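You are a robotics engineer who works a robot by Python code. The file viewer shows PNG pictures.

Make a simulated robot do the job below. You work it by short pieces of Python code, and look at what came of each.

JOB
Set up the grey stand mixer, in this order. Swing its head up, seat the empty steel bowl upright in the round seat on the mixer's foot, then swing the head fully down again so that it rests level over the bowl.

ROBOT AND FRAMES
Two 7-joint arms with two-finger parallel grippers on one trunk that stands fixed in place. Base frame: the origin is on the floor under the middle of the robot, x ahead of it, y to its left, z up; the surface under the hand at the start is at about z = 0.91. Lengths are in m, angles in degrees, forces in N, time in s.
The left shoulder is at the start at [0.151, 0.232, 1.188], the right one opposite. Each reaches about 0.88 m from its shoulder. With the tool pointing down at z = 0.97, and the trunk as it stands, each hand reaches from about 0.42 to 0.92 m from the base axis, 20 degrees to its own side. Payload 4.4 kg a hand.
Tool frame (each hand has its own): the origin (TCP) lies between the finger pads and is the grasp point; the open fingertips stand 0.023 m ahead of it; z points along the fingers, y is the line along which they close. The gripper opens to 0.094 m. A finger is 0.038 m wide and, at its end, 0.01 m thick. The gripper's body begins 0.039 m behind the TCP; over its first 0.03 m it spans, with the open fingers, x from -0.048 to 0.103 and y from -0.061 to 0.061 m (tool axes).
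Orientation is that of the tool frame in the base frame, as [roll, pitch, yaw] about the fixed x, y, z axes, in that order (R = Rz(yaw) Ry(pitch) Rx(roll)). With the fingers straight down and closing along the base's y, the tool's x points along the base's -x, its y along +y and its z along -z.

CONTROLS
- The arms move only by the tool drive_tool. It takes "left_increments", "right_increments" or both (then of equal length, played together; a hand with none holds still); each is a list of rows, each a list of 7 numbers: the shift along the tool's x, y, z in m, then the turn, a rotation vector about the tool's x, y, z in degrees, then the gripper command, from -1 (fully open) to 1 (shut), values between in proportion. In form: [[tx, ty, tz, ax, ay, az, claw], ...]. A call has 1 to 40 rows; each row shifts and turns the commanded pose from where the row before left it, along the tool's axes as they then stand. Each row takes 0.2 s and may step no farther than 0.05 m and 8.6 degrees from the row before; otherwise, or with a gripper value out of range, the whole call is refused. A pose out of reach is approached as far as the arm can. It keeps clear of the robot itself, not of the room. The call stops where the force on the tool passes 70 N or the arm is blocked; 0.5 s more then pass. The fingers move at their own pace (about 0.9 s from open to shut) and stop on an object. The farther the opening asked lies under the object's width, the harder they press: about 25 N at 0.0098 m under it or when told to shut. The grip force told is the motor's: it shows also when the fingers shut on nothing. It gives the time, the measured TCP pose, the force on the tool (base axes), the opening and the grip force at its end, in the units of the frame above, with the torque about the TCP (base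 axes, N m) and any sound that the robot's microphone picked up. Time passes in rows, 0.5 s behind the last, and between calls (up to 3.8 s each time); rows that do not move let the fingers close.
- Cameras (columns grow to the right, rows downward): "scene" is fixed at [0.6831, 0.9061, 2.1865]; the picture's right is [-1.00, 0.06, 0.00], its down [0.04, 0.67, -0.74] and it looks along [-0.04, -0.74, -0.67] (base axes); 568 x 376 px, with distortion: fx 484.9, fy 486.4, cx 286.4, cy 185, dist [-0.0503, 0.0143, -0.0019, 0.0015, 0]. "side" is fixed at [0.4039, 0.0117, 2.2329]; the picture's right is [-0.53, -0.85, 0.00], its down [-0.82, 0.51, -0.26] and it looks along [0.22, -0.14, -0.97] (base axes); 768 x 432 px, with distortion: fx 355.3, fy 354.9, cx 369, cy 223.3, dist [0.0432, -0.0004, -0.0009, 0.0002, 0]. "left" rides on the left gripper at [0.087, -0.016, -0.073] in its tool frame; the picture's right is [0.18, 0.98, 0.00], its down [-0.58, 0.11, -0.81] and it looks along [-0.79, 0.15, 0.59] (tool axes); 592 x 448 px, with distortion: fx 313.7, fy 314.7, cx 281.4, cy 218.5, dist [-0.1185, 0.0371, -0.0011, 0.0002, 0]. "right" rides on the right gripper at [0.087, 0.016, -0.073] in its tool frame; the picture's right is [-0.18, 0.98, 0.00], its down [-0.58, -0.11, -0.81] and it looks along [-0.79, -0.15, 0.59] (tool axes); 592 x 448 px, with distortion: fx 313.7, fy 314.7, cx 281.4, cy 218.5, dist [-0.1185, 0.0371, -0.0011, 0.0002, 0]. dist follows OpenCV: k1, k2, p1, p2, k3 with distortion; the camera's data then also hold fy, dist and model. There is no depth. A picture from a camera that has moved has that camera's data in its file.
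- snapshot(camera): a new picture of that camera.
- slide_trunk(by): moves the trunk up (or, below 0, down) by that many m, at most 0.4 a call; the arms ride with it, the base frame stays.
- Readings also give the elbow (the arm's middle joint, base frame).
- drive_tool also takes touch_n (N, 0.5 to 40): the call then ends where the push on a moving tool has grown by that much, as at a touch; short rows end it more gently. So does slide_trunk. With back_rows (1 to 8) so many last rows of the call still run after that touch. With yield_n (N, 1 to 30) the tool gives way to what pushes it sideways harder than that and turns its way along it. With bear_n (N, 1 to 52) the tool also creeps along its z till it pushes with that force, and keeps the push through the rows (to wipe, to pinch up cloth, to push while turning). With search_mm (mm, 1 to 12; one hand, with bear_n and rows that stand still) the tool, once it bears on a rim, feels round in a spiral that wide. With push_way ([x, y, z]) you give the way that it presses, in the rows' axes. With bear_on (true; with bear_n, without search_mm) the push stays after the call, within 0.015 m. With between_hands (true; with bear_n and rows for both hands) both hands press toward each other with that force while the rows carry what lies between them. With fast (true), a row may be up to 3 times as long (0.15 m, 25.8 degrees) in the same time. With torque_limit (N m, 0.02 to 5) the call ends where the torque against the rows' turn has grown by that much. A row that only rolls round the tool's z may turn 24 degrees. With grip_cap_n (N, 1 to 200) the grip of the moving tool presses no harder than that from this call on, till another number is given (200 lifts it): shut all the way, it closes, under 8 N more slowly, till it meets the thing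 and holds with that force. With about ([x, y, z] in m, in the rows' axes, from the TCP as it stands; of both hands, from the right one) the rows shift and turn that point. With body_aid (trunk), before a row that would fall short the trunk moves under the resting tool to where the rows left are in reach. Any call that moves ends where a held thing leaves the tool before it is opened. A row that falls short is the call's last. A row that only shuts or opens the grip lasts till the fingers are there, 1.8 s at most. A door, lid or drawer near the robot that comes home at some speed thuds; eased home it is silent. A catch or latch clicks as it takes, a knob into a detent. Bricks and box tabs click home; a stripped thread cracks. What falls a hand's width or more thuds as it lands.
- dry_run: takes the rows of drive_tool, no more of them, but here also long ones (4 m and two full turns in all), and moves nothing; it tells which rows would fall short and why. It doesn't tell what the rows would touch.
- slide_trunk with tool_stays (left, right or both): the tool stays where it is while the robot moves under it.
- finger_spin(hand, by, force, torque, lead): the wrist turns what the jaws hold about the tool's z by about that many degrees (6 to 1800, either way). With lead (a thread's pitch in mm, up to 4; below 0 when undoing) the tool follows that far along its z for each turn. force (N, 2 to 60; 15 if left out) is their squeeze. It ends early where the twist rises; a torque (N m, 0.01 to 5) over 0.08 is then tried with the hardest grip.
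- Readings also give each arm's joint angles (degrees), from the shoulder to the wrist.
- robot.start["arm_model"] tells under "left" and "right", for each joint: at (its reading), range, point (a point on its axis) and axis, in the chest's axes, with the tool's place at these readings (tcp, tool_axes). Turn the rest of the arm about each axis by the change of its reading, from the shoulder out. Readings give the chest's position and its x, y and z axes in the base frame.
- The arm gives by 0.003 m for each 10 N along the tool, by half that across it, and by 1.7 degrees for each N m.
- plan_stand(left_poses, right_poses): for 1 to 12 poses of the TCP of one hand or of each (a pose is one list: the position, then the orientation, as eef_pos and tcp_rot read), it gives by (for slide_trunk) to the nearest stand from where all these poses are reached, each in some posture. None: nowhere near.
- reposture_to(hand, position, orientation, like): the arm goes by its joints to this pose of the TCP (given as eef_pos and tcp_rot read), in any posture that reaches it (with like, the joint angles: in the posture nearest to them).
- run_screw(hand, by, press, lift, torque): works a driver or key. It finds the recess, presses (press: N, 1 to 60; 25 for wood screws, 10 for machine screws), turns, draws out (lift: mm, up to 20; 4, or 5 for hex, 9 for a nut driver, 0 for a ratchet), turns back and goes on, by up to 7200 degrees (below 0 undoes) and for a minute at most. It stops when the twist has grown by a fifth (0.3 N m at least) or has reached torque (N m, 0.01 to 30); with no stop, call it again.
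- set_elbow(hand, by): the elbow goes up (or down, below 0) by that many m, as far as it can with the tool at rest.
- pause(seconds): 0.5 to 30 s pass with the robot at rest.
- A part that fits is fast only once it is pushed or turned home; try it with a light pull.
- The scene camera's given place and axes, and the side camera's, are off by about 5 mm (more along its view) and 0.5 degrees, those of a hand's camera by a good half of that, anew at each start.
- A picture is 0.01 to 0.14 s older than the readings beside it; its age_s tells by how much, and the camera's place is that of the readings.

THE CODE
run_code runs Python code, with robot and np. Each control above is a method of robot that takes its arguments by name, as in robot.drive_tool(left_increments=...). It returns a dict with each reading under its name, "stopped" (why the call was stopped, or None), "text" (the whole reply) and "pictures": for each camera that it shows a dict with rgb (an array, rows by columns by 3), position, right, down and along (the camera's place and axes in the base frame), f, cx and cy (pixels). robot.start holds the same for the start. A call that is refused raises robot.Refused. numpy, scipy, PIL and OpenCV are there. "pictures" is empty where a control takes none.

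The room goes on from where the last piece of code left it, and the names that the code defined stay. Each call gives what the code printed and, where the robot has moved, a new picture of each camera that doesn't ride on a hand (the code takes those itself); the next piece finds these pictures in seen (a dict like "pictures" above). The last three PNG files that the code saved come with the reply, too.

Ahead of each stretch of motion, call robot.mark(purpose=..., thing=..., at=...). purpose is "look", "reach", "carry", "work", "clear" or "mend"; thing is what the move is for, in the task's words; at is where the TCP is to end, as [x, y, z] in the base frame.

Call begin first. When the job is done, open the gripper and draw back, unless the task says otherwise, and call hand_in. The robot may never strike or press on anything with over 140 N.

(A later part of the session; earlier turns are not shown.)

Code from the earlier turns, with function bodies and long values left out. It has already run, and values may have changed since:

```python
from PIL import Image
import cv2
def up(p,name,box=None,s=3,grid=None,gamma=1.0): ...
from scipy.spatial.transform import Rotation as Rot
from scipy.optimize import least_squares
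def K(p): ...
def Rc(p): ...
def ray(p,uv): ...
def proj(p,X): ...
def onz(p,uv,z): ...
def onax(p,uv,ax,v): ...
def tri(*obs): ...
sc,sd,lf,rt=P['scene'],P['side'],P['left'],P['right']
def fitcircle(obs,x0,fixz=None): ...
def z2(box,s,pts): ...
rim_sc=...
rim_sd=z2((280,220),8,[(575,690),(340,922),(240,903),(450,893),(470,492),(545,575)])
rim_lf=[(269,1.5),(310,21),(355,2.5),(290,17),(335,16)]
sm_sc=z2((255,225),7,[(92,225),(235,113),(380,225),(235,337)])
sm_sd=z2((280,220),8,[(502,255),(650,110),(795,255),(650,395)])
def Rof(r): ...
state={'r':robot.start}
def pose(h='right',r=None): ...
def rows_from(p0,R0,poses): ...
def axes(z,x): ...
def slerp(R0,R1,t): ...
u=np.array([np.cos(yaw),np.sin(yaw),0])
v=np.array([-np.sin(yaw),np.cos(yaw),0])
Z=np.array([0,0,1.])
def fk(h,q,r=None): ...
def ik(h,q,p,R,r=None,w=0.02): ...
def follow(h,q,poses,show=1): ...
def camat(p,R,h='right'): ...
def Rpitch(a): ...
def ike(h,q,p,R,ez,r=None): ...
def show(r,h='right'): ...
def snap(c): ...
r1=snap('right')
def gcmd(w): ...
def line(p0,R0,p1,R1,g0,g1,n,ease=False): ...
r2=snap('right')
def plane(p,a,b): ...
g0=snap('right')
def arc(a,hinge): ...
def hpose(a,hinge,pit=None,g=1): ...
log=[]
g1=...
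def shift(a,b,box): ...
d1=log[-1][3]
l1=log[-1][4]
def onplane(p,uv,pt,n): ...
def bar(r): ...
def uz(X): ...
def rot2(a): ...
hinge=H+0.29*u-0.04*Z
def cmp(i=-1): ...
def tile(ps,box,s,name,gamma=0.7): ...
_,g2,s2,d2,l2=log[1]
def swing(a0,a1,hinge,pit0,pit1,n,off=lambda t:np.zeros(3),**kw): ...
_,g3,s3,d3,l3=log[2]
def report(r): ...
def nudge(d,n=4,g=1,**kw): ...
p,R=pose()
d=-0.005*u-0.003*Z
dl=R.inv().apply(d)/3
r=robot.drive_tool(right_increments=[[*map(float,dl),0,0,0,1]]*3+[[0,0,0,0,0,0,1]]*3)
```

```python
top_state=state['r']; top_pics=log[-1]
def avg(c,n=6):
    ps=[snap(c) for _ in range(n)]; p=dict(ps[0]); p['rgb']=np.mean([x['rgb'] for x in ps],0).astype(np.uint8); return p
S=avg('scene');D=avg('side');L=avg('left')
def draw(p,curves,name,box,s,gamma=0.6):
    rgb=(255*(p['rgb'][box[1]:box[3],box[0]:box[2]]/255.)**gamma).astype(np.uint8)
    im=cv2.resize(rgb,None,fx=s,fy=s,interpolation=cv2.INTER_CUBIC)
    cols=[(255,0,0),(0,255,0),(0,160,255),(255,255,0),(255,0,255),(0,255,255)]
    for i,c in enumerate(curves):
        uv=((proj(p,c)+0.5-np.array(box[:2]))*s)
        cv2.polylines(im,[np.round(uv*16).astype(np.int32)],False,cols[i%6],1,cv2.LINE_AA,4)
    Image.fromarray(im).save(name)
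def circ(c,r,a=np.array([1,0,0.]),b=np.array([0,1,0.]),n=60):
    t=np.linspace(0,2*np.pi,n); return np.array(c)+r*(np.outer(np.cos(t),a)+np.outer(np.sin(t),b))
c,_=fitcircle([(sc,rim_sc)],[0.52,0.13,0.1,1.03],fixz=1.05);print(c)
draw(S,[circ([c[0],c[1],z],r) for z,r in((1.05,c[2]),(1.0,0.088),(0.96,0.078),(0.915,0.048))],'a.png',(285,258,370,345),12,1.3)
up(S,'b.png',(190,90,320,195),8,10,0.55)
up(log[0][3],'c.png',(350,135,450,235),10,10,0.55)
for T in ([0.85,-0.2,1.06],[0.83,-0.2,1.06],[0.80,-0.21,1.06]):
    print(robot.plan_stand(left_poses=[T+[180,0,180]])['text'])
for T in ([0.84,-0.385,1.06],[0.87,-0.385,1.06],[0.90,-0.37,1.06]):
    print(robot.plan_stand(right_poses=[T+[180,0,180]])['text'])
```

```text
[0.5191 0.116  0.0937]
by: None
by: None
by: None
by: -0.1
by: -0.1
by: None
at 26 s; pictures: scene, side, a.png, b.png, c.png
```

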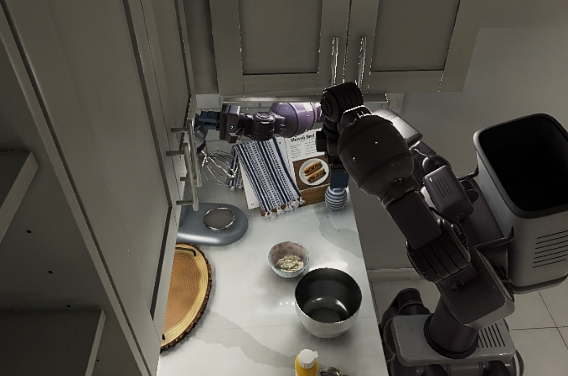

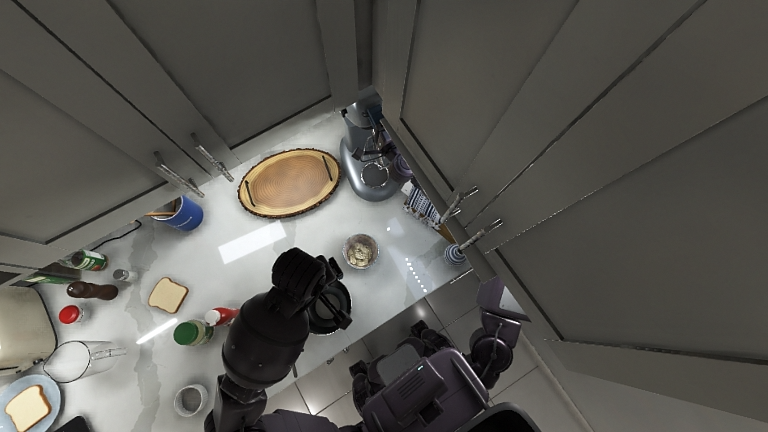

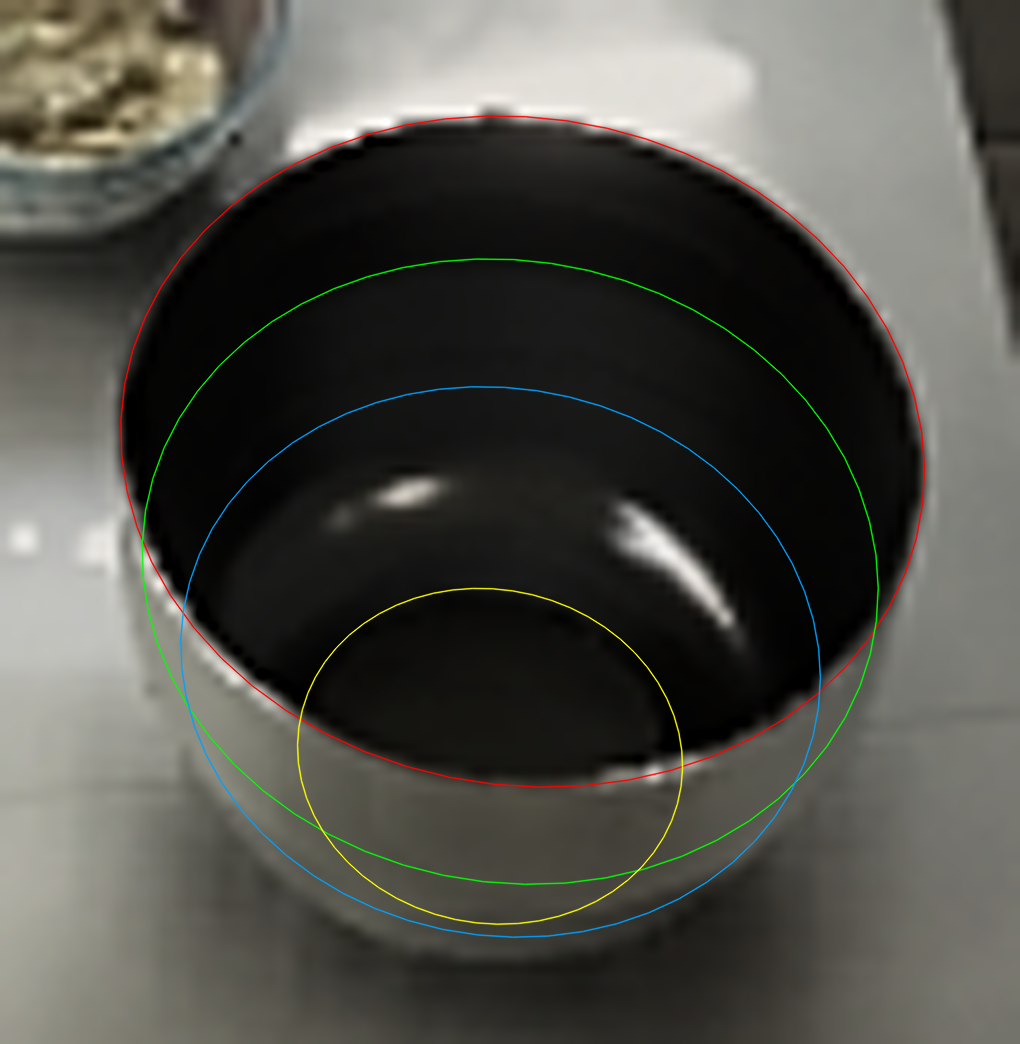

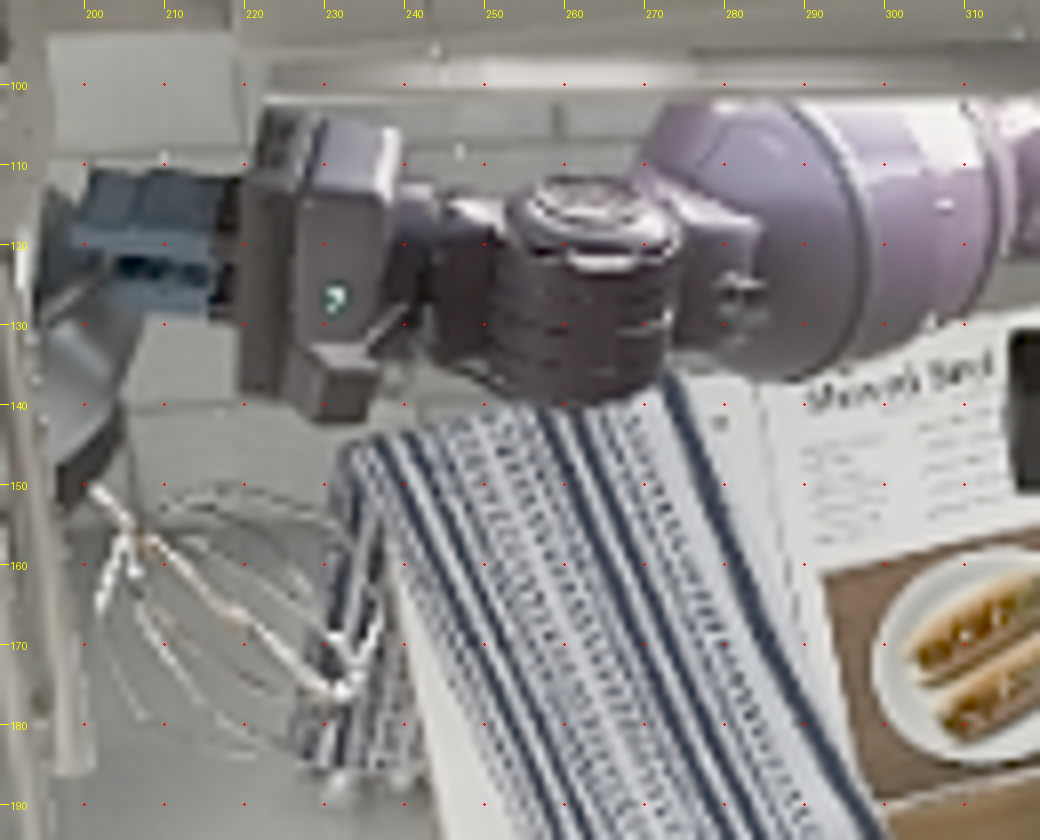

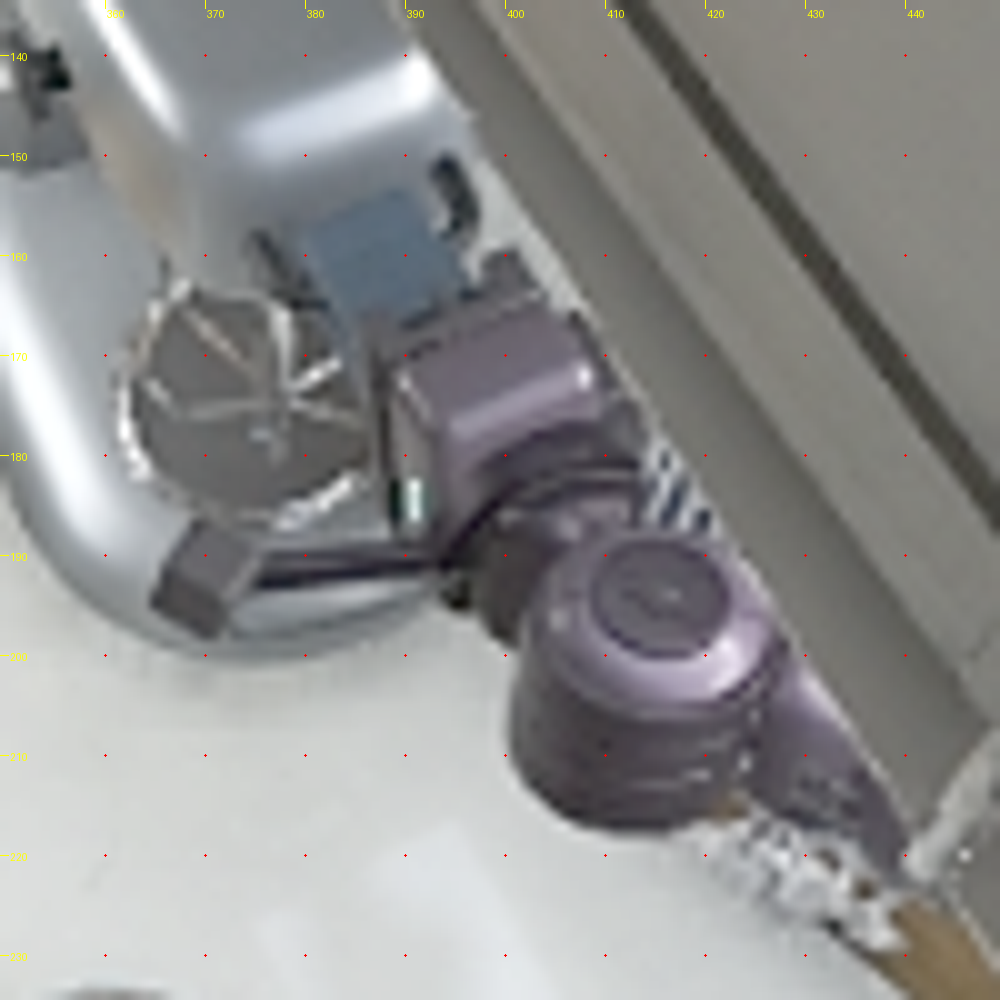

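```python
obsW=[(g0,0,[(197,61),(200,102),(166,122),(128,111),(86,62)]),(g0,1,[None,(163,110),(114,132),(85,115),None]),
(r2,0,[(206,33),(206,73),(178,91),(143,80),(107,36)]),(r2,1,[None,(178,73),(132,93),(107,80),None]),
(g0,4,[None,(193,15),None,(112,18),None])]
def wire(x,k):
    cx,cy,a0=x[:3];zs=x[3:8];rs=np.r_[0,x[8:11],0];a=np.radians(a0-60*k)
    return np.c_[cx+rs*np.cos(a),cy+rs*np.sin(a),zs]
def res(x):
    o=[]
    for p,k,uvs in obsW:
        pr=proj(p,wire(x,k))
        for a,b in zip(pr,uvs):
            if b: o+=list(a-b)
    w=wire(x,0); o+=list(proj(r1,w[0])[0]-(320,135.5))+list(proj(r1,w[4])[0]-(259,77))
    return np.array(o)
s=least_squares(res,[0.85,-0.29,-90,1.083,1.06,1.02,0.985,0.965,0.04,0.058,0.04]);W=s.x;print(W,np.round(s.fun,1))
seat_r1=z2((200,10),4,[(68,290),(100,190),(170,115),(250,88),(315,115),(338,185),(235,370),(165,393),(95,365)])
seat_r2=z2((0,0),3,[(120,20),(130,120),(180,215),(260,278),(330,288),(400,235),(417,150)])
seat_g0=z2((0,0),3,[(33,120),(60,260),(140,355),(245,387),(340,345),(375,240),(340,110),(240,25)])
seat_rt=[(250.5,221),(283,198.5),(316,219),(262,203.5),(305,203.5)]
print(fitcircle([(r1,seat_r1),(r2,seat_r2),(g0,seat_g0),(rt,seat_rt)],[0.85,-0.29,0.05,0.95]))
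for z in(0.94,0.945,0.95,0.955): print(z,fitcircle([(r1,seat_r1),(r2,seat_r2),(g0,seat_g0),(rt,seat_rt)],[0.85,-0.29,0.05,0.95],fixz=z)[0])
draw(r1,[wire(W,k) for k in range(6)],'a.png',(200,10,400,200),5)
def headT(X,a): return hinge+Rot.from_rotvec(v*np.radians(a)).apply(np.array(X)-hinge)
draw(S,[headT(wire(W,k),43.2) for k in range(6)],'b.png',(185,120,265,200),12)
draw(L,[headT(wire(W,k),43.2) for k in range(6)],'c.png',(0,90,110,230),7)
```

```text
[  0.8622  -0.2977 -97.2462   1.0706   1.0541   1.0084   0.9677   0.9505   0.0386   0.0585   0.0454] [-0.5 -1.3 -2.5  3.2 -0.5  0.3 -1.  -1.8  0.4  3.2  2.  -0.5  0.1  0.1 -0.  -0.4  1.1 -2.9  0.3 -0.1 -1.3  0.1 -1.1  0.1  0.6  2.9  1.5 -0.8  1.6  0.7 -0.4
  0.8 -1.4 -0.8  2.1 -1.3  0.9 -2.4 -0.9  0.1]
(array([ 0.8564, -0.2965,  0.0531,  0.943 ]), array([ 1.3,  2. ,  1.6,  0.4,  0.2,  0.9,  3.2,  0.2, -1.1,  3.4,  2.5,  1.1, -0.7, -1.5, -1.2, -0.5, -1.9, -1.1, -0.7, -1.6, -0.2,  0. ,  0.8, -2.3,  1.6,
       -0.9, -2.8, -0.3, -2.5]))
0.94 [ 0.859  -0.2976  0.0536]
0.945 [ 0.8546 -0.2957  0.0528]
0.95 [ 0.8503 -0.2939  0.052 ]
0.955 [ 0.8459 -0.2921  0.0513]
at 26 s; pictures: a.png, b.png, c.png
```

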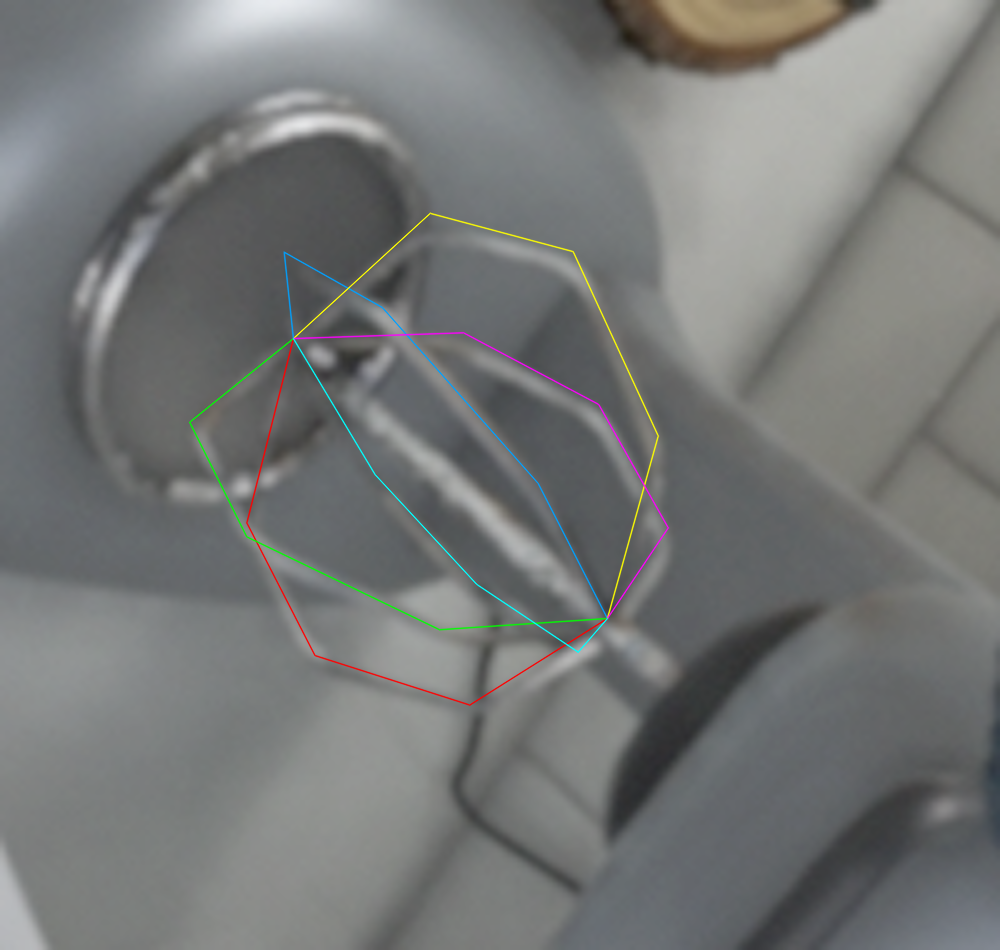

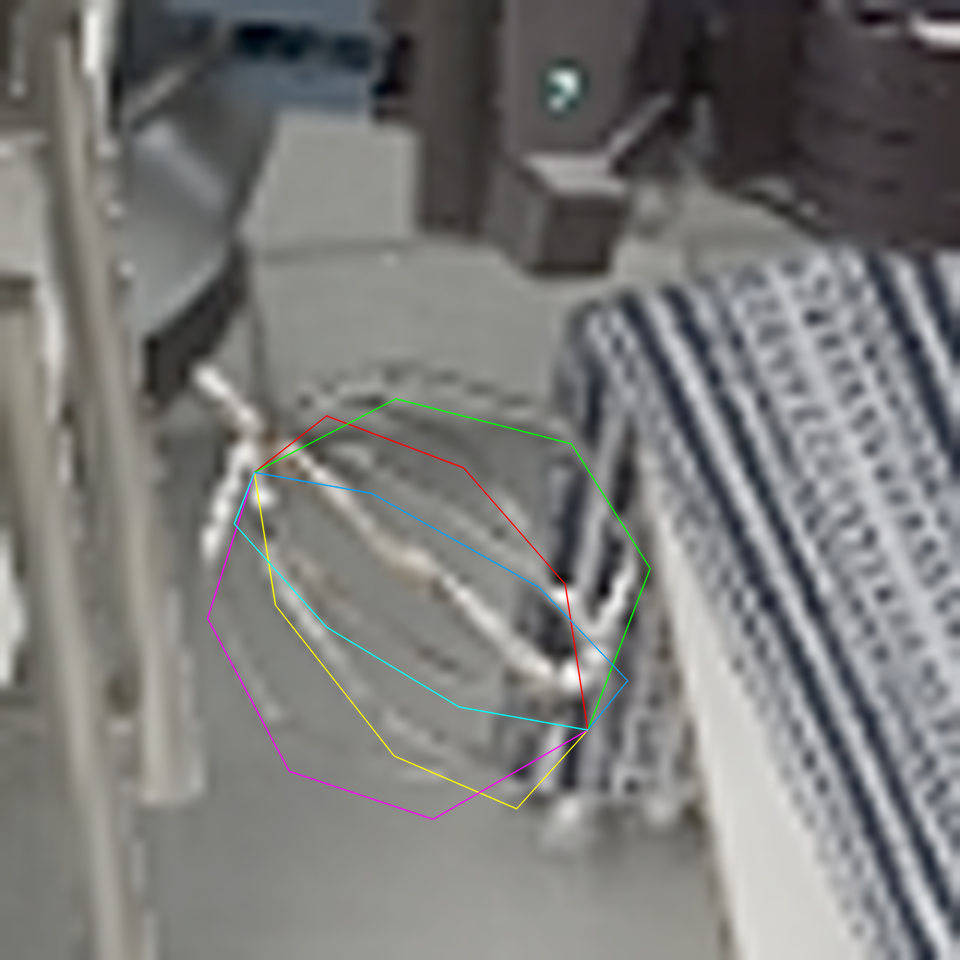

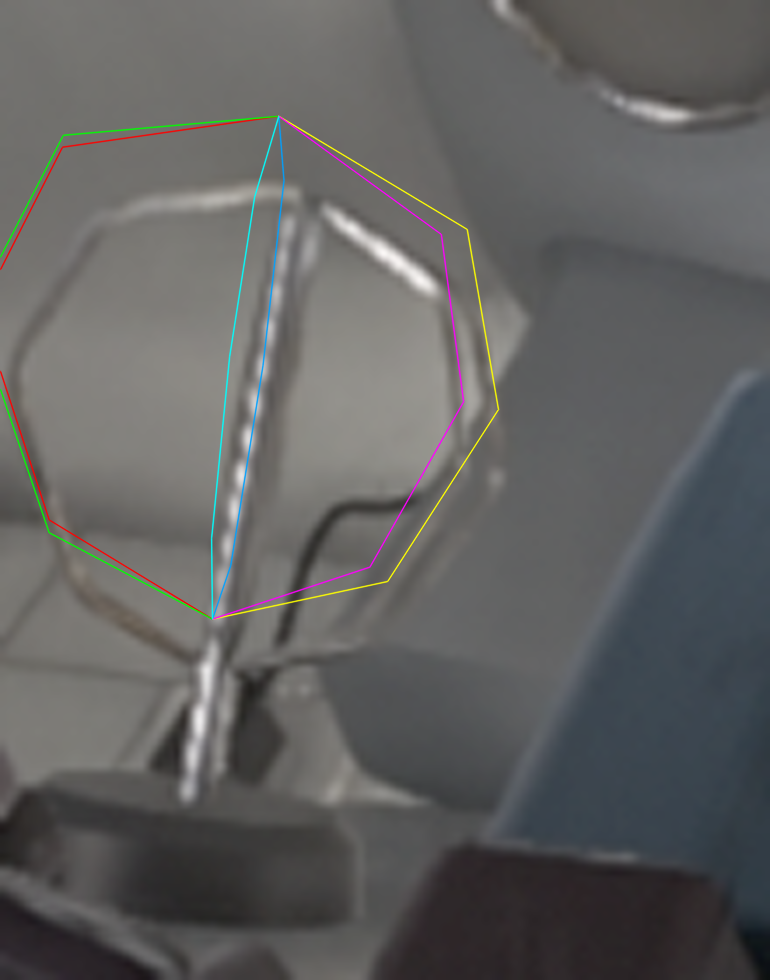

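```python
def corr(p,c):
    q=dict(p); R0=Rc(p); Rn=Rot.from_rotvec(np.radians(c[:3])).as_matrix()@R0
    q['right'],q['down'],q['along']=Rn; q['position']=np.array(p['position'])+R0.T@c[3:]; return q
CI={'scene':0,'side':1,'left':2,'right':3}
pts=[[(0,sc,(248,208.5)),(1,sd,(400.5,190)),(2,lf,(52.5,31)),(3,rt,(231.5,173)),(3,r1,(164.5,98)),(3,r2,(63,154.5)),(3,g0,(40.3,196.3))],
[(0,sc,(292.3,161.3)),(3,rt,(19,154)),(3,r1,(29,292.5))],
[(0,sc,(299,195.5)),(3,rt,(122,46))],
[(0,sc,(234.3,175.5)),(1,sd,(376.7,169.3)),(2,lf,(50,129)),(3,r2,(285,12)),(3,g0,(293,68))],
[(1,sd,(394.7,162)),(2,lf,(7.5,119.5)),(3,r2,(301,127))],
[(0,sc,(223,101.5)),(1,sd,(379.3,119.5))],
[(0,sc,(242.7,73.8)),(1,sd,(400,118))],
[(0,s2,(211,168.5)),(2,l2,(42,157)),(3,g2,(78,131))],
[(0,s3,(207,157)),(2,l3,(31,181)),(3,g3,(19,197))],
[(0,s2,(229.5,192.5)),(2,l2,(61.5,98.5))],
[(0,S,(231.5,176)),(2,L,(43.5,117.5))],
[(0,S,(206,155.5)),(2,L,(31,184))],
[(1,d1,(377.5,174.7)),(2,l1,(78,89.5)),(3,g1,(20,103))],
]
X0=[tri(*[(p,uv) for _,p,uv in o])[0] for o in pts]
seat_s3=z2((165,80),6,[(233,830),(262,785),(330,763),(395,780),(420,820),(390,873),(320,900),(255,880)])
seat_l3=z2((0,20),3,[(201,172),(215,137),(262,127),(325,162),(351,210),(335,250),(290,262),(225,225)])
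seat_d3=z2((330,90),7,[(221,600),(245,535),(300,510),(408,580),(385,655),(315,683),(250,660)])
circs={'seat':[(3,r1,seat_r1),(3,r2,seat_r2),(3,g0,seat_g0),(3,rt,seat_rt),(0,s3,seat_s3),(2,l3,seat_l3),(1,d3,seat_d3)],
'rim':[(0,sc,rim_sc),(1,sd,rim_sd),(2,lf,rim_lf)],
'small':[(0,sc,sm_sc),(1,sd,sm_sd),(3,rt,[(395,80),(410,35),(445,3),(551,20),(530,80),(470,121)]),(2,lf,[(145,2),(185,25),(214,2)])]}
C0={'seat':[0.853,-0.293,0.053,0.947],'rim':[0.521,0.115,0.093,1.05],'small':[0.62,-0.088,0.065,0.975]}
def bundle(verbose=True):
    names=list(circs)
    def unpack(x):
        cs=x[:24].reshape(4,6); X=x[24:24+3*len(pts)].reshape(-1,3); C=x[24+3*len(pts):].reshape(-1,4); return cs,X,C
    def res(x):
        cs,X,C=unpack(x); o=[]
        for i in range(4):
            k=1 if i<2 else 0.6; o+=list(cs[i,:3]/(0.4*k))+list(cs[i,3:]/(np.array([0.004,0.004,0.008])*k))
        for Xi,ob in zip(X,pts):
            for ci,p,uv in ob: o+=list((proj(corr(p,cs[ci]),Xi)[0]-uv)/[0.5,0.5,0.8,1.5][ci])
        for c,n in zip(C,names):
            for ci,p,uvs in circs[n]:
                q=corr(p,cs[ci])
                for uv in uvs:
                    Y=onz(q,uv,c[3]); o.append((np.hypot(Y[0]-c[0],Y[1]-c[1])-c[2])/[0.002,0.002,0.002,0.0015][ci])
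        return np.array(o)
    x0=np.r_[np.zeros(24),np.ravel(X0),np.ravel([C0[n] for n in names])]
    s=least_squares(res,x0,loss='soft_l1',x_scale='jac',max_nfev=30); cs,X,C=unpack(s.x)
    if verbose: print(cs,X,dict(zip(names,C)),np.sqrt(np.mean(s.fun**2)),sep='\n')
    return cs,X,dict(zip(names,C))
CS,XP,CC=bundle()
```

```text
[[ 0.1504  0.1376  0.2039 -0.0028 -0.0019 -0.0011]
 [-0.1475 -0.0382 -0.0277 -0.0003  0.0027 -0.001 ]
 [ 0.0051  0.3003  0.0694 -0.      0.0007 -0.0033]
 [-0.1656 -0.0172 -0.016  -0.0004  0.0006  0.0056]]
[[ 0.7545 -0.3518  0.9283]
 [ 0.5851 -0.4777  1.0441]
 [ 0.563  -0.4025  0.9344]
 [ 0.786  -0.2542  1.177 ]
 [ 0.7785 -0.3197  1.1746]
 [ 0.7986 -0.2646  1.4442]
 [ 0.7388 -0.2791  1.521 ]
 [ 0.8621 -0.2996  1.1705]
 [ 0.8699 -0.3016  1.2184]
 [ 0.8098 -0.2919  1.0679]
 [ 0.797  -0.2874  1.1435]
 [ 0.8723 -0.3     1.2258]
 [ 0.8287 -0.2907  1.0079]]
{'seat': array([ 0.8587, -0.2982,  0.0537,  0.942 ]), 'rim': array([0.5238, 0.1153, 0.0934, 1.047 ]), 'small': array([ 0.6232, -0.0887,  0.0656,  0.9703])}
0.6754593742851108
at 26 s; pictures: none, as the robot has not moved
```

```python
yaw=np.radians(-7); um=np.array([np.cos(yaw),np.sin(yaw),0]); vm=np.array([-np.sin(yaw),np.cos(yaw),0])
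seat=np.array([0.858,-0.298,0.938]); BH=0.137; BR=0.092
def dens(Pn,step=0.006):
    o=[]
    for a,b in zip(Pn[:-1],Pn[1:]):
        n=max(2,int(np.linalg.norm(b-a)/step)); o+=list(np.linspace(a,b,n))
    return np.array(o)
a=np.radians(42.5); wax=-np.sin(a)*um-np.cos(a)*Z; wfw=-np.cos(a)*um+np.sin(a)*Z
wtop=np.array([0.872,-0.300,1.226])
wires=[np.array([wtop+s_*wax+r_*(np.cos(t)*vm+np.sin(t)*wfw) for s_,r_ in((0,0),(0.0155,0.037),(0.058,0.056),(0.096,0.043),(0.113,0))]) for t in np.radians(np.arange(6)*60)]
whisk=np.vstack([dens(w) for w in wires])
hub=np.vstack([circ(wtop-s_*wax,0.042,vm,wfw,30) for s_ in(0.025,0.045)])
hd=[]
for l in np.arange(-0.2,0.07,0.012):
    for t in np.linspace(0,2*np.pi,36):
        c_,s_=np.cos(t),np.sin(t); k=(abs(c_)**4+abs(s_)**4)**-0.25
        hd.append(wtop-0.1*wax+l*wfw+0.058*k*(c_*vm+s_*wax))
head=np.vstack([hub,hd])
b0=np.array([0.7545,-0.3518,0.9283]);b1=np.array([0.793,-0.477,1.133]);bd=np.array([-0.971,-0.238,0])
bn=np.cross(b1-b0,bd);bn/=np.linalg.norm(bn);bn*=np.sign(bn[2])
book=np.array([b0+(b1-b0)*s_+bd*t+0.004*bn for s_ in np.linspace(0,1,22) for t in np.linspace(0,0.37,32)])
def sdbox(Q,c,h): d=np.abs(Q-c)-h; return np.linalg.norm(np.maximum(d,0),axis=1)+np.minimum(d.max(1),0)
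def sdcyl(Pn,c,ax,r,hl):
    d=Pn-c; z=d@ax; rr=np.linalg.norm(d-np.outer(z,ax),axis=1); e=np.c_[rr-r,np.abs(z)-hl]; return np.linalg.norm(np.maximum(e,0),axis=1)+np.minimum(e.max(1),0)
def clear(Pn,p,R,elb,h='right',w=0.005):
    Q=R.inv().apply(Pn-p); zt=R.apply([0,0,1]); wr=p-0.162*zt; f=(elb-wr)/np.linalg.norm(elb-wr); a6=np.cross(f,zt);a6/=np.linalg.norm(a6)
    sg=1 if h=='right' else -1
    d={'fing':sdbox(Q,[0,0,-0.008],[0.019,w/2+0.017,0.031]),'rail':sdbox(Q,[0,0,-0.067],[0.03,0.051,0.028]),'back':sdbox(Q,[-0.035,0,-0.08],[0.013,0.025,0.025]),
       'cam':sdbox(Q,[0.09,0.016*sg,-0.076],[0.017,0.015,0.017]),'neck':sdcyl(Pn,p-0.115*zt,zt,0.035,0.025),'wrist':sdcyl(Pn,wr,a6,0.037,0.046),
       'fore':np.minimum(sdcyl(Pn,wr+0.16*f,f,0.066,0.06),np.minimum(sdcyl(Pn,wr+0.18*f,f,0.053,0.11),sdcyl(Pn,wr+0.2*f,f,0.042,0.19)))}
    k=min(d,key=lambda k:d[k].min()); return round(float(d[k].min()),3),k
def grip(cen,phi,pit,lean,depth=None,side=1):
    # cen: middle of rim; phi: azimuth in base; pit: tilt from vertical, wrist back along tangent
    ph=np.radians(phi); n=np.array([np.cos(ph),np.sin(ph),0]); t=side*np.cross(Z,n)
    ln=np.radians(lean); dn=-Z*np.cos(ln)-n*np.sin(ln); pt=np.radians(pit)
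    zt=dn*np.cos(pt)+t*np.sin(pt); xt=-t*np.cos(pt)+dn*np.sin(pt)
    if depth is None: depth=0.039*np.cos(pt)-0.03*abs(np.sin(pt))-0.008
    return cen+BR*n+depth*dn,axes(zt,xt)
rimc=seat+Z*(BH+0.018)
qs=np.array([100,60,-40,60,-80,80,-110.])
for phi in(-80,-97,-115,-130):
    for pit in(10,20,30,40,48):
        p,R=grip(rimc,phi,pit,5)
        q,e=ike('right',qs,p,R,1.27); el=fk('right',q)[2][3]
        print(phi,pit,p,np.round(q),round(e,2),'whisk',clear(whisk,p,R,el),'head',clear(head,p,R,el),'book',clear(book,p-0.018*Z,R,el-0.01*Z))
print('left side')
for phi in(60,70,83,100,120):
    for pit in(20,35,48):
        p,R=grip(rimc,phi,pit,5,side=-1)
        for h in('right','left'):
            q,e=ike(h,qs,p,R,1.2); el=fk(h,q)[2][3]
            print(h,phi,pit,p,np.round(q),round(e,2),'whisk',clear(whisk,p,R,el,h),'head',clear(head,p,R,el,h))
```

```text
-80 10 [ 0.8736 -0.3864  1.0679] [ 101.   58.  -71.   48.  -87.   81. -172.] 0.29 whisk (0.011, 'wrist') head (0.015, 'wrist') book (0.032, 'fore')
-80 20 [ 0.8737 -0.387   1.0747] [ 100.   62.  -72.   53.  -85.   72. -172.] 0.17 whisk (0.013, 'rail') head (0.033, 'wrist') book (0.029, 'cam')
-80 30 [ 0.8738 -0.3877  1.0823] [ 102.   66.  -79.   59.  -80.   59. -172.] 0.07 whisk (0.008, 'rail') head (0.057, 'wrist') book (0.023, 'cam')
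-80 40 [ 0.8739 -0.3884  1.0904] [ 110.   70.  -96.   65.  -72.   42. -172.] 0.01 whisk (0.002, 'rail') head (0.069, 'back') book (0.014, 'rail')
-80 48 [ 0.874  -0.389   1.0972] [ 115.   72. -106.   70.  -69.   29. -170.] 0.0 whisk (0.004, 'rail') head (0.076, 'back') book (0.007, 'rail')
-97 10 [ 0.8471 -0.3871  1.0679] [ 118.   59. -114.   49.  -54.   69. -166.] 0.0 whisk (0.001, 'rail') head (0.028, 'wrist') book (0.02, 'rail')
-97 20 [ 0.847  -0.3877  1.0747] [ 116.   66. -106.   61.  -68.   60. -157.] 0.0 whisk (0.001, 'rail') head (0.055, 'wrist') book (0.015, 'rail')
-97 30 [ 0.8469 -0.3884  1.0823] [ 115.   70. -102.   70.  -79.   51. -148.] 0.0 whisk (-0.003, 'rail') head (0.071, 'back') book (0.011, 'rail')
-97 40 [ 0.8468 -0.3891  1.0904] [ 114.   74. -101.   77.  -92.   43. -137.] 0.0 whisk (-0.003, 'rail') head (0.081, 'back') book (0.01, 'rail')
-97 48 [ 0.8467 -0.3897  1.0972] [ 114.   76. -101.   81. -105.   38. -126.] 0.0 whisk (-0.001, 'rail') head (0.087, 'back') book (0.009, 'rail')
-115 10 [ 0.82   -0.3794  1.0679] [ 116.   65. -104.   62.  -69.   70. -137.] 0.0 whisk (-0.006, 'rail') head (0.055, 'wrist') book (0.017, 'rail')
-115 20 [ 0.8198 -0.3799  1.0747] [ 115.   70. -100.   71.  -82.   64. -128.] 0.0 whisk (-0.01, 'rail') head (0.077, 'wrist') book (0.019, 'rail')
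-115 30 [ 0.8195 -0.3805  1.0823] [ 114.   73.  -98.   79.  -95.   60. -118.] 0.0 whisk (-0.011, 'rail') head (0.083, 'back') book (0.023, 'rail')
-115 40 [ 0.8192 -0.3812  1.0904] [ 114.   75.  -98.   85. -109.   56. -108.] 0.0 whisk (-0.011, 'rail') head (0.092, 'back') book (0.027, 'rail')
-115 48 [ 0.819  -0.3817  1.0972] [ 114.   76.  -98.   89. -121.   55.  -99.] 0.0 whisk (-0.011, 'rail') head (0.099, 'back') book (0.032, 'rail')
-130 10 [ 0.8003 -0.3668  1.0679] [ 115.   68. -100.   70.  -76.   72. -115.] 0.0 whisk (-0.01, 'rail') head (0.068, 'wrist') book (0.019, 'rail')
-130 20 [ 0.7999 -0.3672  1.0747] [ 114.   70.  -98.   77.  -89.   70. -107.] 0.0 whisk (-0.015, 'rail') head (0.075, 'wrist') book (0.029, 'rail')
-130 30 [ 0.7995 -0.3678  1.0823] [ 114.   72.  -96.   83. -102.   69.  -98.] 0.0 whisk (-0.013, 'rail') head (0.084, 'wrist') book (0.032, 'fing')
-130 40 [ 0.799  -0.3683  1.0904] [ 114.   73.  -96.   89. -114.   69.  -90.] 0.0 whisk (-0.01, 'rail') head (0.098, 'wrist') book (0.034, 'fing')
-130 48 [ 0.7986 -0.3688  1.0972] [ 114.   73.  -97.   92. -124.   71.  -84.] 0.0 whisk (-0.008, 'rail') head (0.107, 'back') book (0.036, 'fing')
left side
right 60 20 [ 0.9032 -0.2197  1.0747] [ 109.   35.  -73.   34. -107.   86. -129.] 0.0 whisk (0.002, 'fore') head (0.041, 'wrist')
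left 60 20 [ 0.9032 -0.2197  1.0747] [ 118.   -1.  -76.   11.  -84.   59. -172.] 0.77 whisk (0.016, 'rail') head (0.031, 'wrist')
right 60 35 [ 0.9037 -0.2188  1.0863] [ 107.   41.  -74.   51. -120.   81. -117.] 0.0 whisk (0.01, 'rail') head (0.059, 'back')
left 60 35 [ 0.9037 -0.2188  1.0863] [ 119.   -1.  -84.   10.  -77.   49. -172.] 0.49 whisk (0.01, 'rail') head (0.059, 'back')
right 60 48 [ 0.9042 -0.218   1.0972] [ 106.   44.  -76.   61. -132.   78. -108.] 0.0 whisk (0.007, 'rail') head (0.072, 'back')
left 60 48 [ 0.9042 -0.218   1.0972] [ 119.   -1.  -93.   10.  -70.   38. -171.] 0.26 whisk (0.007, 'rail') head (0.072, 'back')
right 70 20 [ 0.8889 -0.2131  1.0747] [ 107.   41.  -73.   46. -106.   85. -132.] 0.0 whisk (0.006, 'fore') head (0.047, 'wrist')
left 70 20 [ 0.8889 -0.2131  1.0747] [ 120.   -2.  -90.   10.  -73.   60. -162.] 0.63 whisk (0.01, 'rail') head (0.044, 'wrist')
right 70 35 [ 0.8893 -0.2121  1.0863] [ 105.   46.  -73.   61. -119.   78. -121.] 0.0 whisk (0.002, 'rail') head (0.066, 'back')
left 70 35 [ 0.8893 -0.2121  1.0863] [ 120.   -2.  -91.   10.  -77.   51. -159.] 0.35 whisk (0.002, 'rail') head (0.066, 'back')
right 70 48 [ 0.8896 -0.2112  1.0972] [ 105.   49.  -75.   70. -131.   74. -112.] 0.0 whisk (0.003, 'rail') head (0.079, 'back')
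left 70 48 [ 0.8896 -0.2112  1.0972] [ 120.   -3.  -96.   10.  -79.   41. -154.] 0.13 whisk (0.003, 'rail') head (0.079, 'back')
right 83 20 [ 0.869  -0.2083  1.0747] [ 105.   46.  -72.   58. -104.   82. -139.] 0.0 whisk (0.001, 'rail') head (0.054, 'wrist')
left 83 20 [ 0.869  -0.2083  1.0747] [ 121.   -3.  -90.   10.  -78.   64. -147.] 0.48 whisk (0.001, 'rail') head (0.062, 'wrist')
right 83 35 [ 0.8691 -0.2073  1.0863] [ 103.   52.  -72.   71. -116.   73. -129.] 0.0 whisk (-0.004, 'rail') head (0.076, 'back')
left 83 35 [ 0.8691 -0.2073  1.0863] [ 121.   -4.  -91.   10.  -86.   56. -142.] 0.22 whisk (-0.004, 'rail') head (0.076, 'back')
right 83 48 [ 0.8693 -0.2063  1.0972] [ 103.   55.  -74.   79. -129.   67. -120.] 0.0 whisk (-0.001, 'rail') head (0.087, 'back')
left 83 48 [ 0.8693 -0.2063  1.0972] [ 124.   -6. -123.   11.  -64.   46. -134.] 0.02 whisk (-0.001, 'rail') head (0.087, 'back')
right 100 20 [ 0.8423 -0.209   1.0747] [ 103.   53.  -71.   69. -101.   79. -151.] 0.0 whisk (-0.009, 'rail') head (0.059, 'wrist')
left 100 20 [ 0.8423 -0.209   1.0747] [ 122.   -5.  -90.   10.  -83.   69. -128.] 0.36 whisk (-0.009, 'rail') head (0.076, 'wrist')
right 100 35 [ 0.8421 -0.208   1.0863] [ 101.   58.  -71.   80. -110.   67. -143.] 0.0 whisk (-0.01, 'rail') head (0.086, 'wrist')
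left 100 35 [ 0.8421 -0.208   1.0863] [ 122.   -7.  -91.   10.  -94.   64. -121.] 0.16 whisk (-0.01, 'rail') head (0.087, 'back')
right 100 48 [ 0.842  -0.207   1.0972] [ 100.   62.  -72.   87. -122.   57. -133.] 0.0 whisk (-0.009, 'rail') head (0.098, 'back')
left 100 48 [ 0.842  -0.207   1.0972] [ 126.  -10. -133.   12.  -65.   57. -113.] 0.01 whisk (-0.009, 'rail') head (0.098, 'back')
right 120 20 [ 0.8128 -0.2197  1.0747] [ 101.   59.  -69.   77.  -95.   75. -169.] 0.0 whisk (-0.017, 'rail') head (0.063, 'wrist')
left 120 20 [ 0.8128 -0.2197  1.0747] [ 123.   -8.  -90.   10.  -87.   76. -105.] 0.32 whisk (-0.017, 'rail') head (0.076, 'wrist')
right 120 35 [ 0.8123 -0.2188  1.0863] [  98.   65.  -69.   86.  -99.   60. -165.] 0.0 whisk (-0.01, 'rail') head (0.089, 'wrist')
left 120 35 [ 0.8123 -0.2188  1.0863] [ 124.  -10.  -91.   10. -101.   75. -100.] 0.22 whisk (-0.01, 'rail') head (0.094, 'wrist')
right 120 48 [ 0.8118 -0.218   1.0972] [  96.   69.  -69.   92. -105.   46. -159.] 0.0 whisk (-0.01, 'rail') head (0.108, 'back')
left 120 48 [ 0.8118 -0.218   1.0972] [ 124.  -13.  -94.   10. -112.   74.  -95.] 0.16 whisk (-0.01, 'rail') head (0.108, 'back')
at 26 s; pictures: none, as the robot has not moved
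```

```python
for phi in(30,40,50,60):
    for pit in(30,38,45):
        for ez in(1.12,1.2):
            p,R=grip(rimc,phi,pit,6,side=-1)
            q,e=ike('right',np.array([105,45,-70,55,-125,80,-110.]),p,R,ez); el=fk('right',q)[2][3]
            pw=p-0.018*Z-0.05*R.apply([0,0,1])
            print(phi,pit,p,np.round(q),round(e,2),el,'whisk',clear(whisk,p,R,el),'seated',clear(whisk,p-0.018*Z,R,el),'out',clear(whisk,pw,R,el),'head',clear(head,p,R,el))
bowl=np.array([0.524,0.115,1.047])
for phi in(90,105,120,135):
    p,R=grip(bowl,phi,38,4,side=-1)
    q,e=ike('right',np.array([105,0,-70,90,-125,80,-110.]),p,R,1.2); print(phi,p,np.round(q),round(e,2),fk('right',q)[2][[3,5]].ravel())
```

```text
30 30 [ 0.9367 -0.2526  1.0823] [ 111.   24.  -69.   10. -125.   84. -112.] 0.25 [ 0.5323 -0.2068  1.1957] whisk (0.013, 'fore') seated (0.009, 'fore') out (0.024, 'rail') head (0.035, 'wrist')
30 30 [ 0.9367 -0.2526  1.0823] [ 112.   24.  -88.   10. -106.   83. -112.] 0.25 [ 0.5322 -0.2063  1.1963] whisk (0.013, 'fore') seated (0.009, 'fore') out (0.024, 'rail') head (0.035, 'wrist')
30 38 [ 0.9373 -0.2522  1.0888] [ 109.   22.  -55.   11. -146.   84. -111.] 0.18 [ 0.5319 -0.2006  1.1919] whisk (0.021, 'rail') seated (0.022, 'fore') out (0.031, 'rail') head (0.043, 'back')
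30 38 [ 0.9373 -0.2522  1.0888] [ 112.   23.  -90.   10. -112.   81. -110.] 0.18 [ 0.5316 -0.1981  1.1937] whisk (0.021, 'rail') seated (0.022, 'fore') out (0.031, 'rail') head (0.043, 'back')
30 45 [ 0.9378 -0.2519  1.0946] [ 115.   18. -147.    7.  -61.   76. -109.] 0.13 [ 0.5309 -0.1879  1.1799] whisk (0.021, 'rail') seated (0.024, 'rail') out (0.037, 'rail') head (0.05, 'back')
30 45 [ 0.9378 -0.2519  1.0946] [ 112.   22.  -93.   10. -115.   80. -108.] 0.12 [ 0.5311 -0.1918  1.1905] whisk (0.021, 'rail') seated (0.024, 'rail') out (0.037, 'rail') head (0.05, 'back')
40 30 [ 0.9276 -0.2396  1.0823] [ 107.   22.  -28.   14. -164.   87. -123.] 0.09 [ 0.533  -0.2105  1.1871] whisk (0.018, 'fore') seated (0.019, 'fore') out (0.024, 'rail') head (0.042, 'back')
40 30 [ 0.9276 -0.2396  1.0823] [ 113.   23.  -89.   10. -103.   81. -120.] 0.08 [ 0.5317 -0.2017  1.1975] whisk (0.019, 'rail') seated (0.021, 'rail') out (0.024, 'rail') head (0.042, 'back')
40 38 [ 0.9281 -0.2391  1.0888] [ 105.   23.  -35.   21. -164.   88. -119.] 0.02 [ 0.5339 -0.2216  1.171 ] whisk (0.019, 'rail') seated (0.022, 'rail') out (0.028, 'rail') head (0.049, 'back')
40 38 [ 0.9281 -0.2391  1.0888] [ 113.   25.  -89.   16. -112.   80. -114.] 0.0 [ 0.5324 -0.2126  1.2   ] whisk (0.019, 'rail') seated (0.022, 'rail') out (0.028, 'rail') head (0.049, 'back')
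40 45 [ 0.9286 -0.2388  1.0946] [ 102.   26.  -41.   30. -164.   89. -116.] 0.01 [ 0.534  -0.2405  1.1565] whisk (0.019, 'rail') seated (0.023, 'rail') out (0.028, 'rail') head (0.056, 'back')
40 45 [ 0.9286 -0.2388  1.0946] [ 111.   30.  -82.   29. -125.   82. -107.] 0.0 [ 0.533  -0.2472  1.2   ] whisk (0.019, 'rail') seated (0.023, 'rail') out (0.028, 'rail') head (0.056, 'back')
50 30 [ 0.9164 -0.2284  1.0823] [ 100.   25.  -25.   31. -164.   93. -129.] 0.01 [ 0.5334 -0.2441  1.1462] whisk (0.015, 'fore') seated (0.015, 'fore') out (0.019, 'rail') head (0.048, 'back')
50 30 [ 0.9164 -0.2284  1.0823] [ 109.   33.  -75.   31. -116.   84. -119.] 0.0 [ 0.5321 -0.2651  1.2   ] whisk (0.011, 'fore') seated (0.01, 'fore') out (0.019, 'rail') head (0.048, 'back')
50 38 [ 0.9169 -0.2279  1.0888] [  97.   27.  -31.   41. -164.   93. -125.] 0.0 [ 0.5312 -0.2643  1.13  ] whisk (0.018, 'rail') seated (0.02, 'fore') out (0.019, 'rail') head (0.056, 'back')
50 38 [ 0.9169 -0.2279  1.0888] [ 109.   36.  -76.   41. -123.   83. -112.] 0.0 [ 0.5296 -0.2884  1.2   ] whisk (0.016, 'fore') seated (0.015, 'fore') out (0.019, 'rail') head (0.056, 'back')
50 45 [ 0.9172 -0.2274  1.0946] [  96.   30.  -37.   46. -164.   91. -121.] 0.0 [ 0.529  -0.2808  1.1246] whisk (0.017, 'rail') seated (0.023, 'rail') out (0.019, 'rail') head (0.063, 'back')
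50 45 [ 0.9172 -0.2274  1.0946] [ 108.   38.  -78.   47. -129.   82. -108.] 0.0 [ 0.5275 -0.3013  1.2   ] whisk (0.017, 'rail') seated (0.02, 'fore') out (0.019, 'rail') head (0.063, 'back')
60 30 [ 0.9034 -0.2193  1.0823] [  95.   29.  -28.   45. -157.   95. -134.] 0.0 [ 0.5286 -0.2793  1.12  ] whisk (0.011, 'fore') seated (0.013, 'fore') out (0.011, 'rail') head (0.055, 'back')
60 30 [ 0.9034 -0.2193  1.0823] [ 107.   39.  -74.   46. -116.   83. -121.] 0.0 [ 0.5258 -0.3107  1.2   ] whisk (0.011, 'fore') seated (0.008, 'fore') out (0.011, 'rail') head (0.055, 'back')
60 38 [ 0.9038 -0.2187  1.0888] [  94.   33.  -38.   53. -154.   92. -128.] 0.0 [ 0.5249 -0.305   1.12  ] whisk (0.009, 'rail') seated (0.019, 'fore') out (0.011, 'rail') head (0.063, 'back')
60 38 [ 0.9038 -0.2187  1.0888] [ 107.   42.  -75.   53. -123.   81. -115.] 0.0 [ 0.522  -0.3276  1.2   ] whisk (0.009, 'rail') seated (0.016, 'fore') out (0.011, 'rail') head (0.063, 'back')
60 45 [ 0.9041 -0.2182  1.0946] [  93.   36.  -43.   58. -155.   89. -123.] 0.0 [ 0.5216 -0.3208  1.12  ] whisk (0.009, 'rail') seated (0.016, 'rail') out (0.014, 'rail') head (0.07, 'back')
60 45 [ 0.9041 -0.2182  1.0946] [ 106.   44.  -76.   59. -129.   79. -111.] 0.0 [ 0.5191 -0.3384  1.2   ] whisk (0.009, 'rail') seated (0.016, 'rail') out (0.014, 'rail') head (0.07, 'back')
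90 [0.524  0.2067 1.0427] [ 116.   11.  -78.   97. -121.  101.  -73.] 0.0 [ 0.5142 -0.1184  1.2     0.4242  0.2155  1.17  ]
105 [0.5003 0.2036 1.0427] [ 115.   14.  -78.  105. -124.   95.  -81.] 0.0 [ 0.5202 -0.1385  1.2     0.4016  0.1863  1.17  ]
120 [0.4781 0.1944 1.0427] [ 114.   18.  -77.  113. -125.   88.  -90.] 0.0 [ 0.5262 -0.1645  1.2     0.3873  0.1522  1.17  ]
135 [0.4592 0.1798 1.0427] [ 112.   23.  -77.  120. -126.   80. -100.] 0.0 [ 0.5311 -0.1966  1.2     0.3823  0.1156  1.17  ]
at 26 s; pictures: none, as the robot has not moved
```

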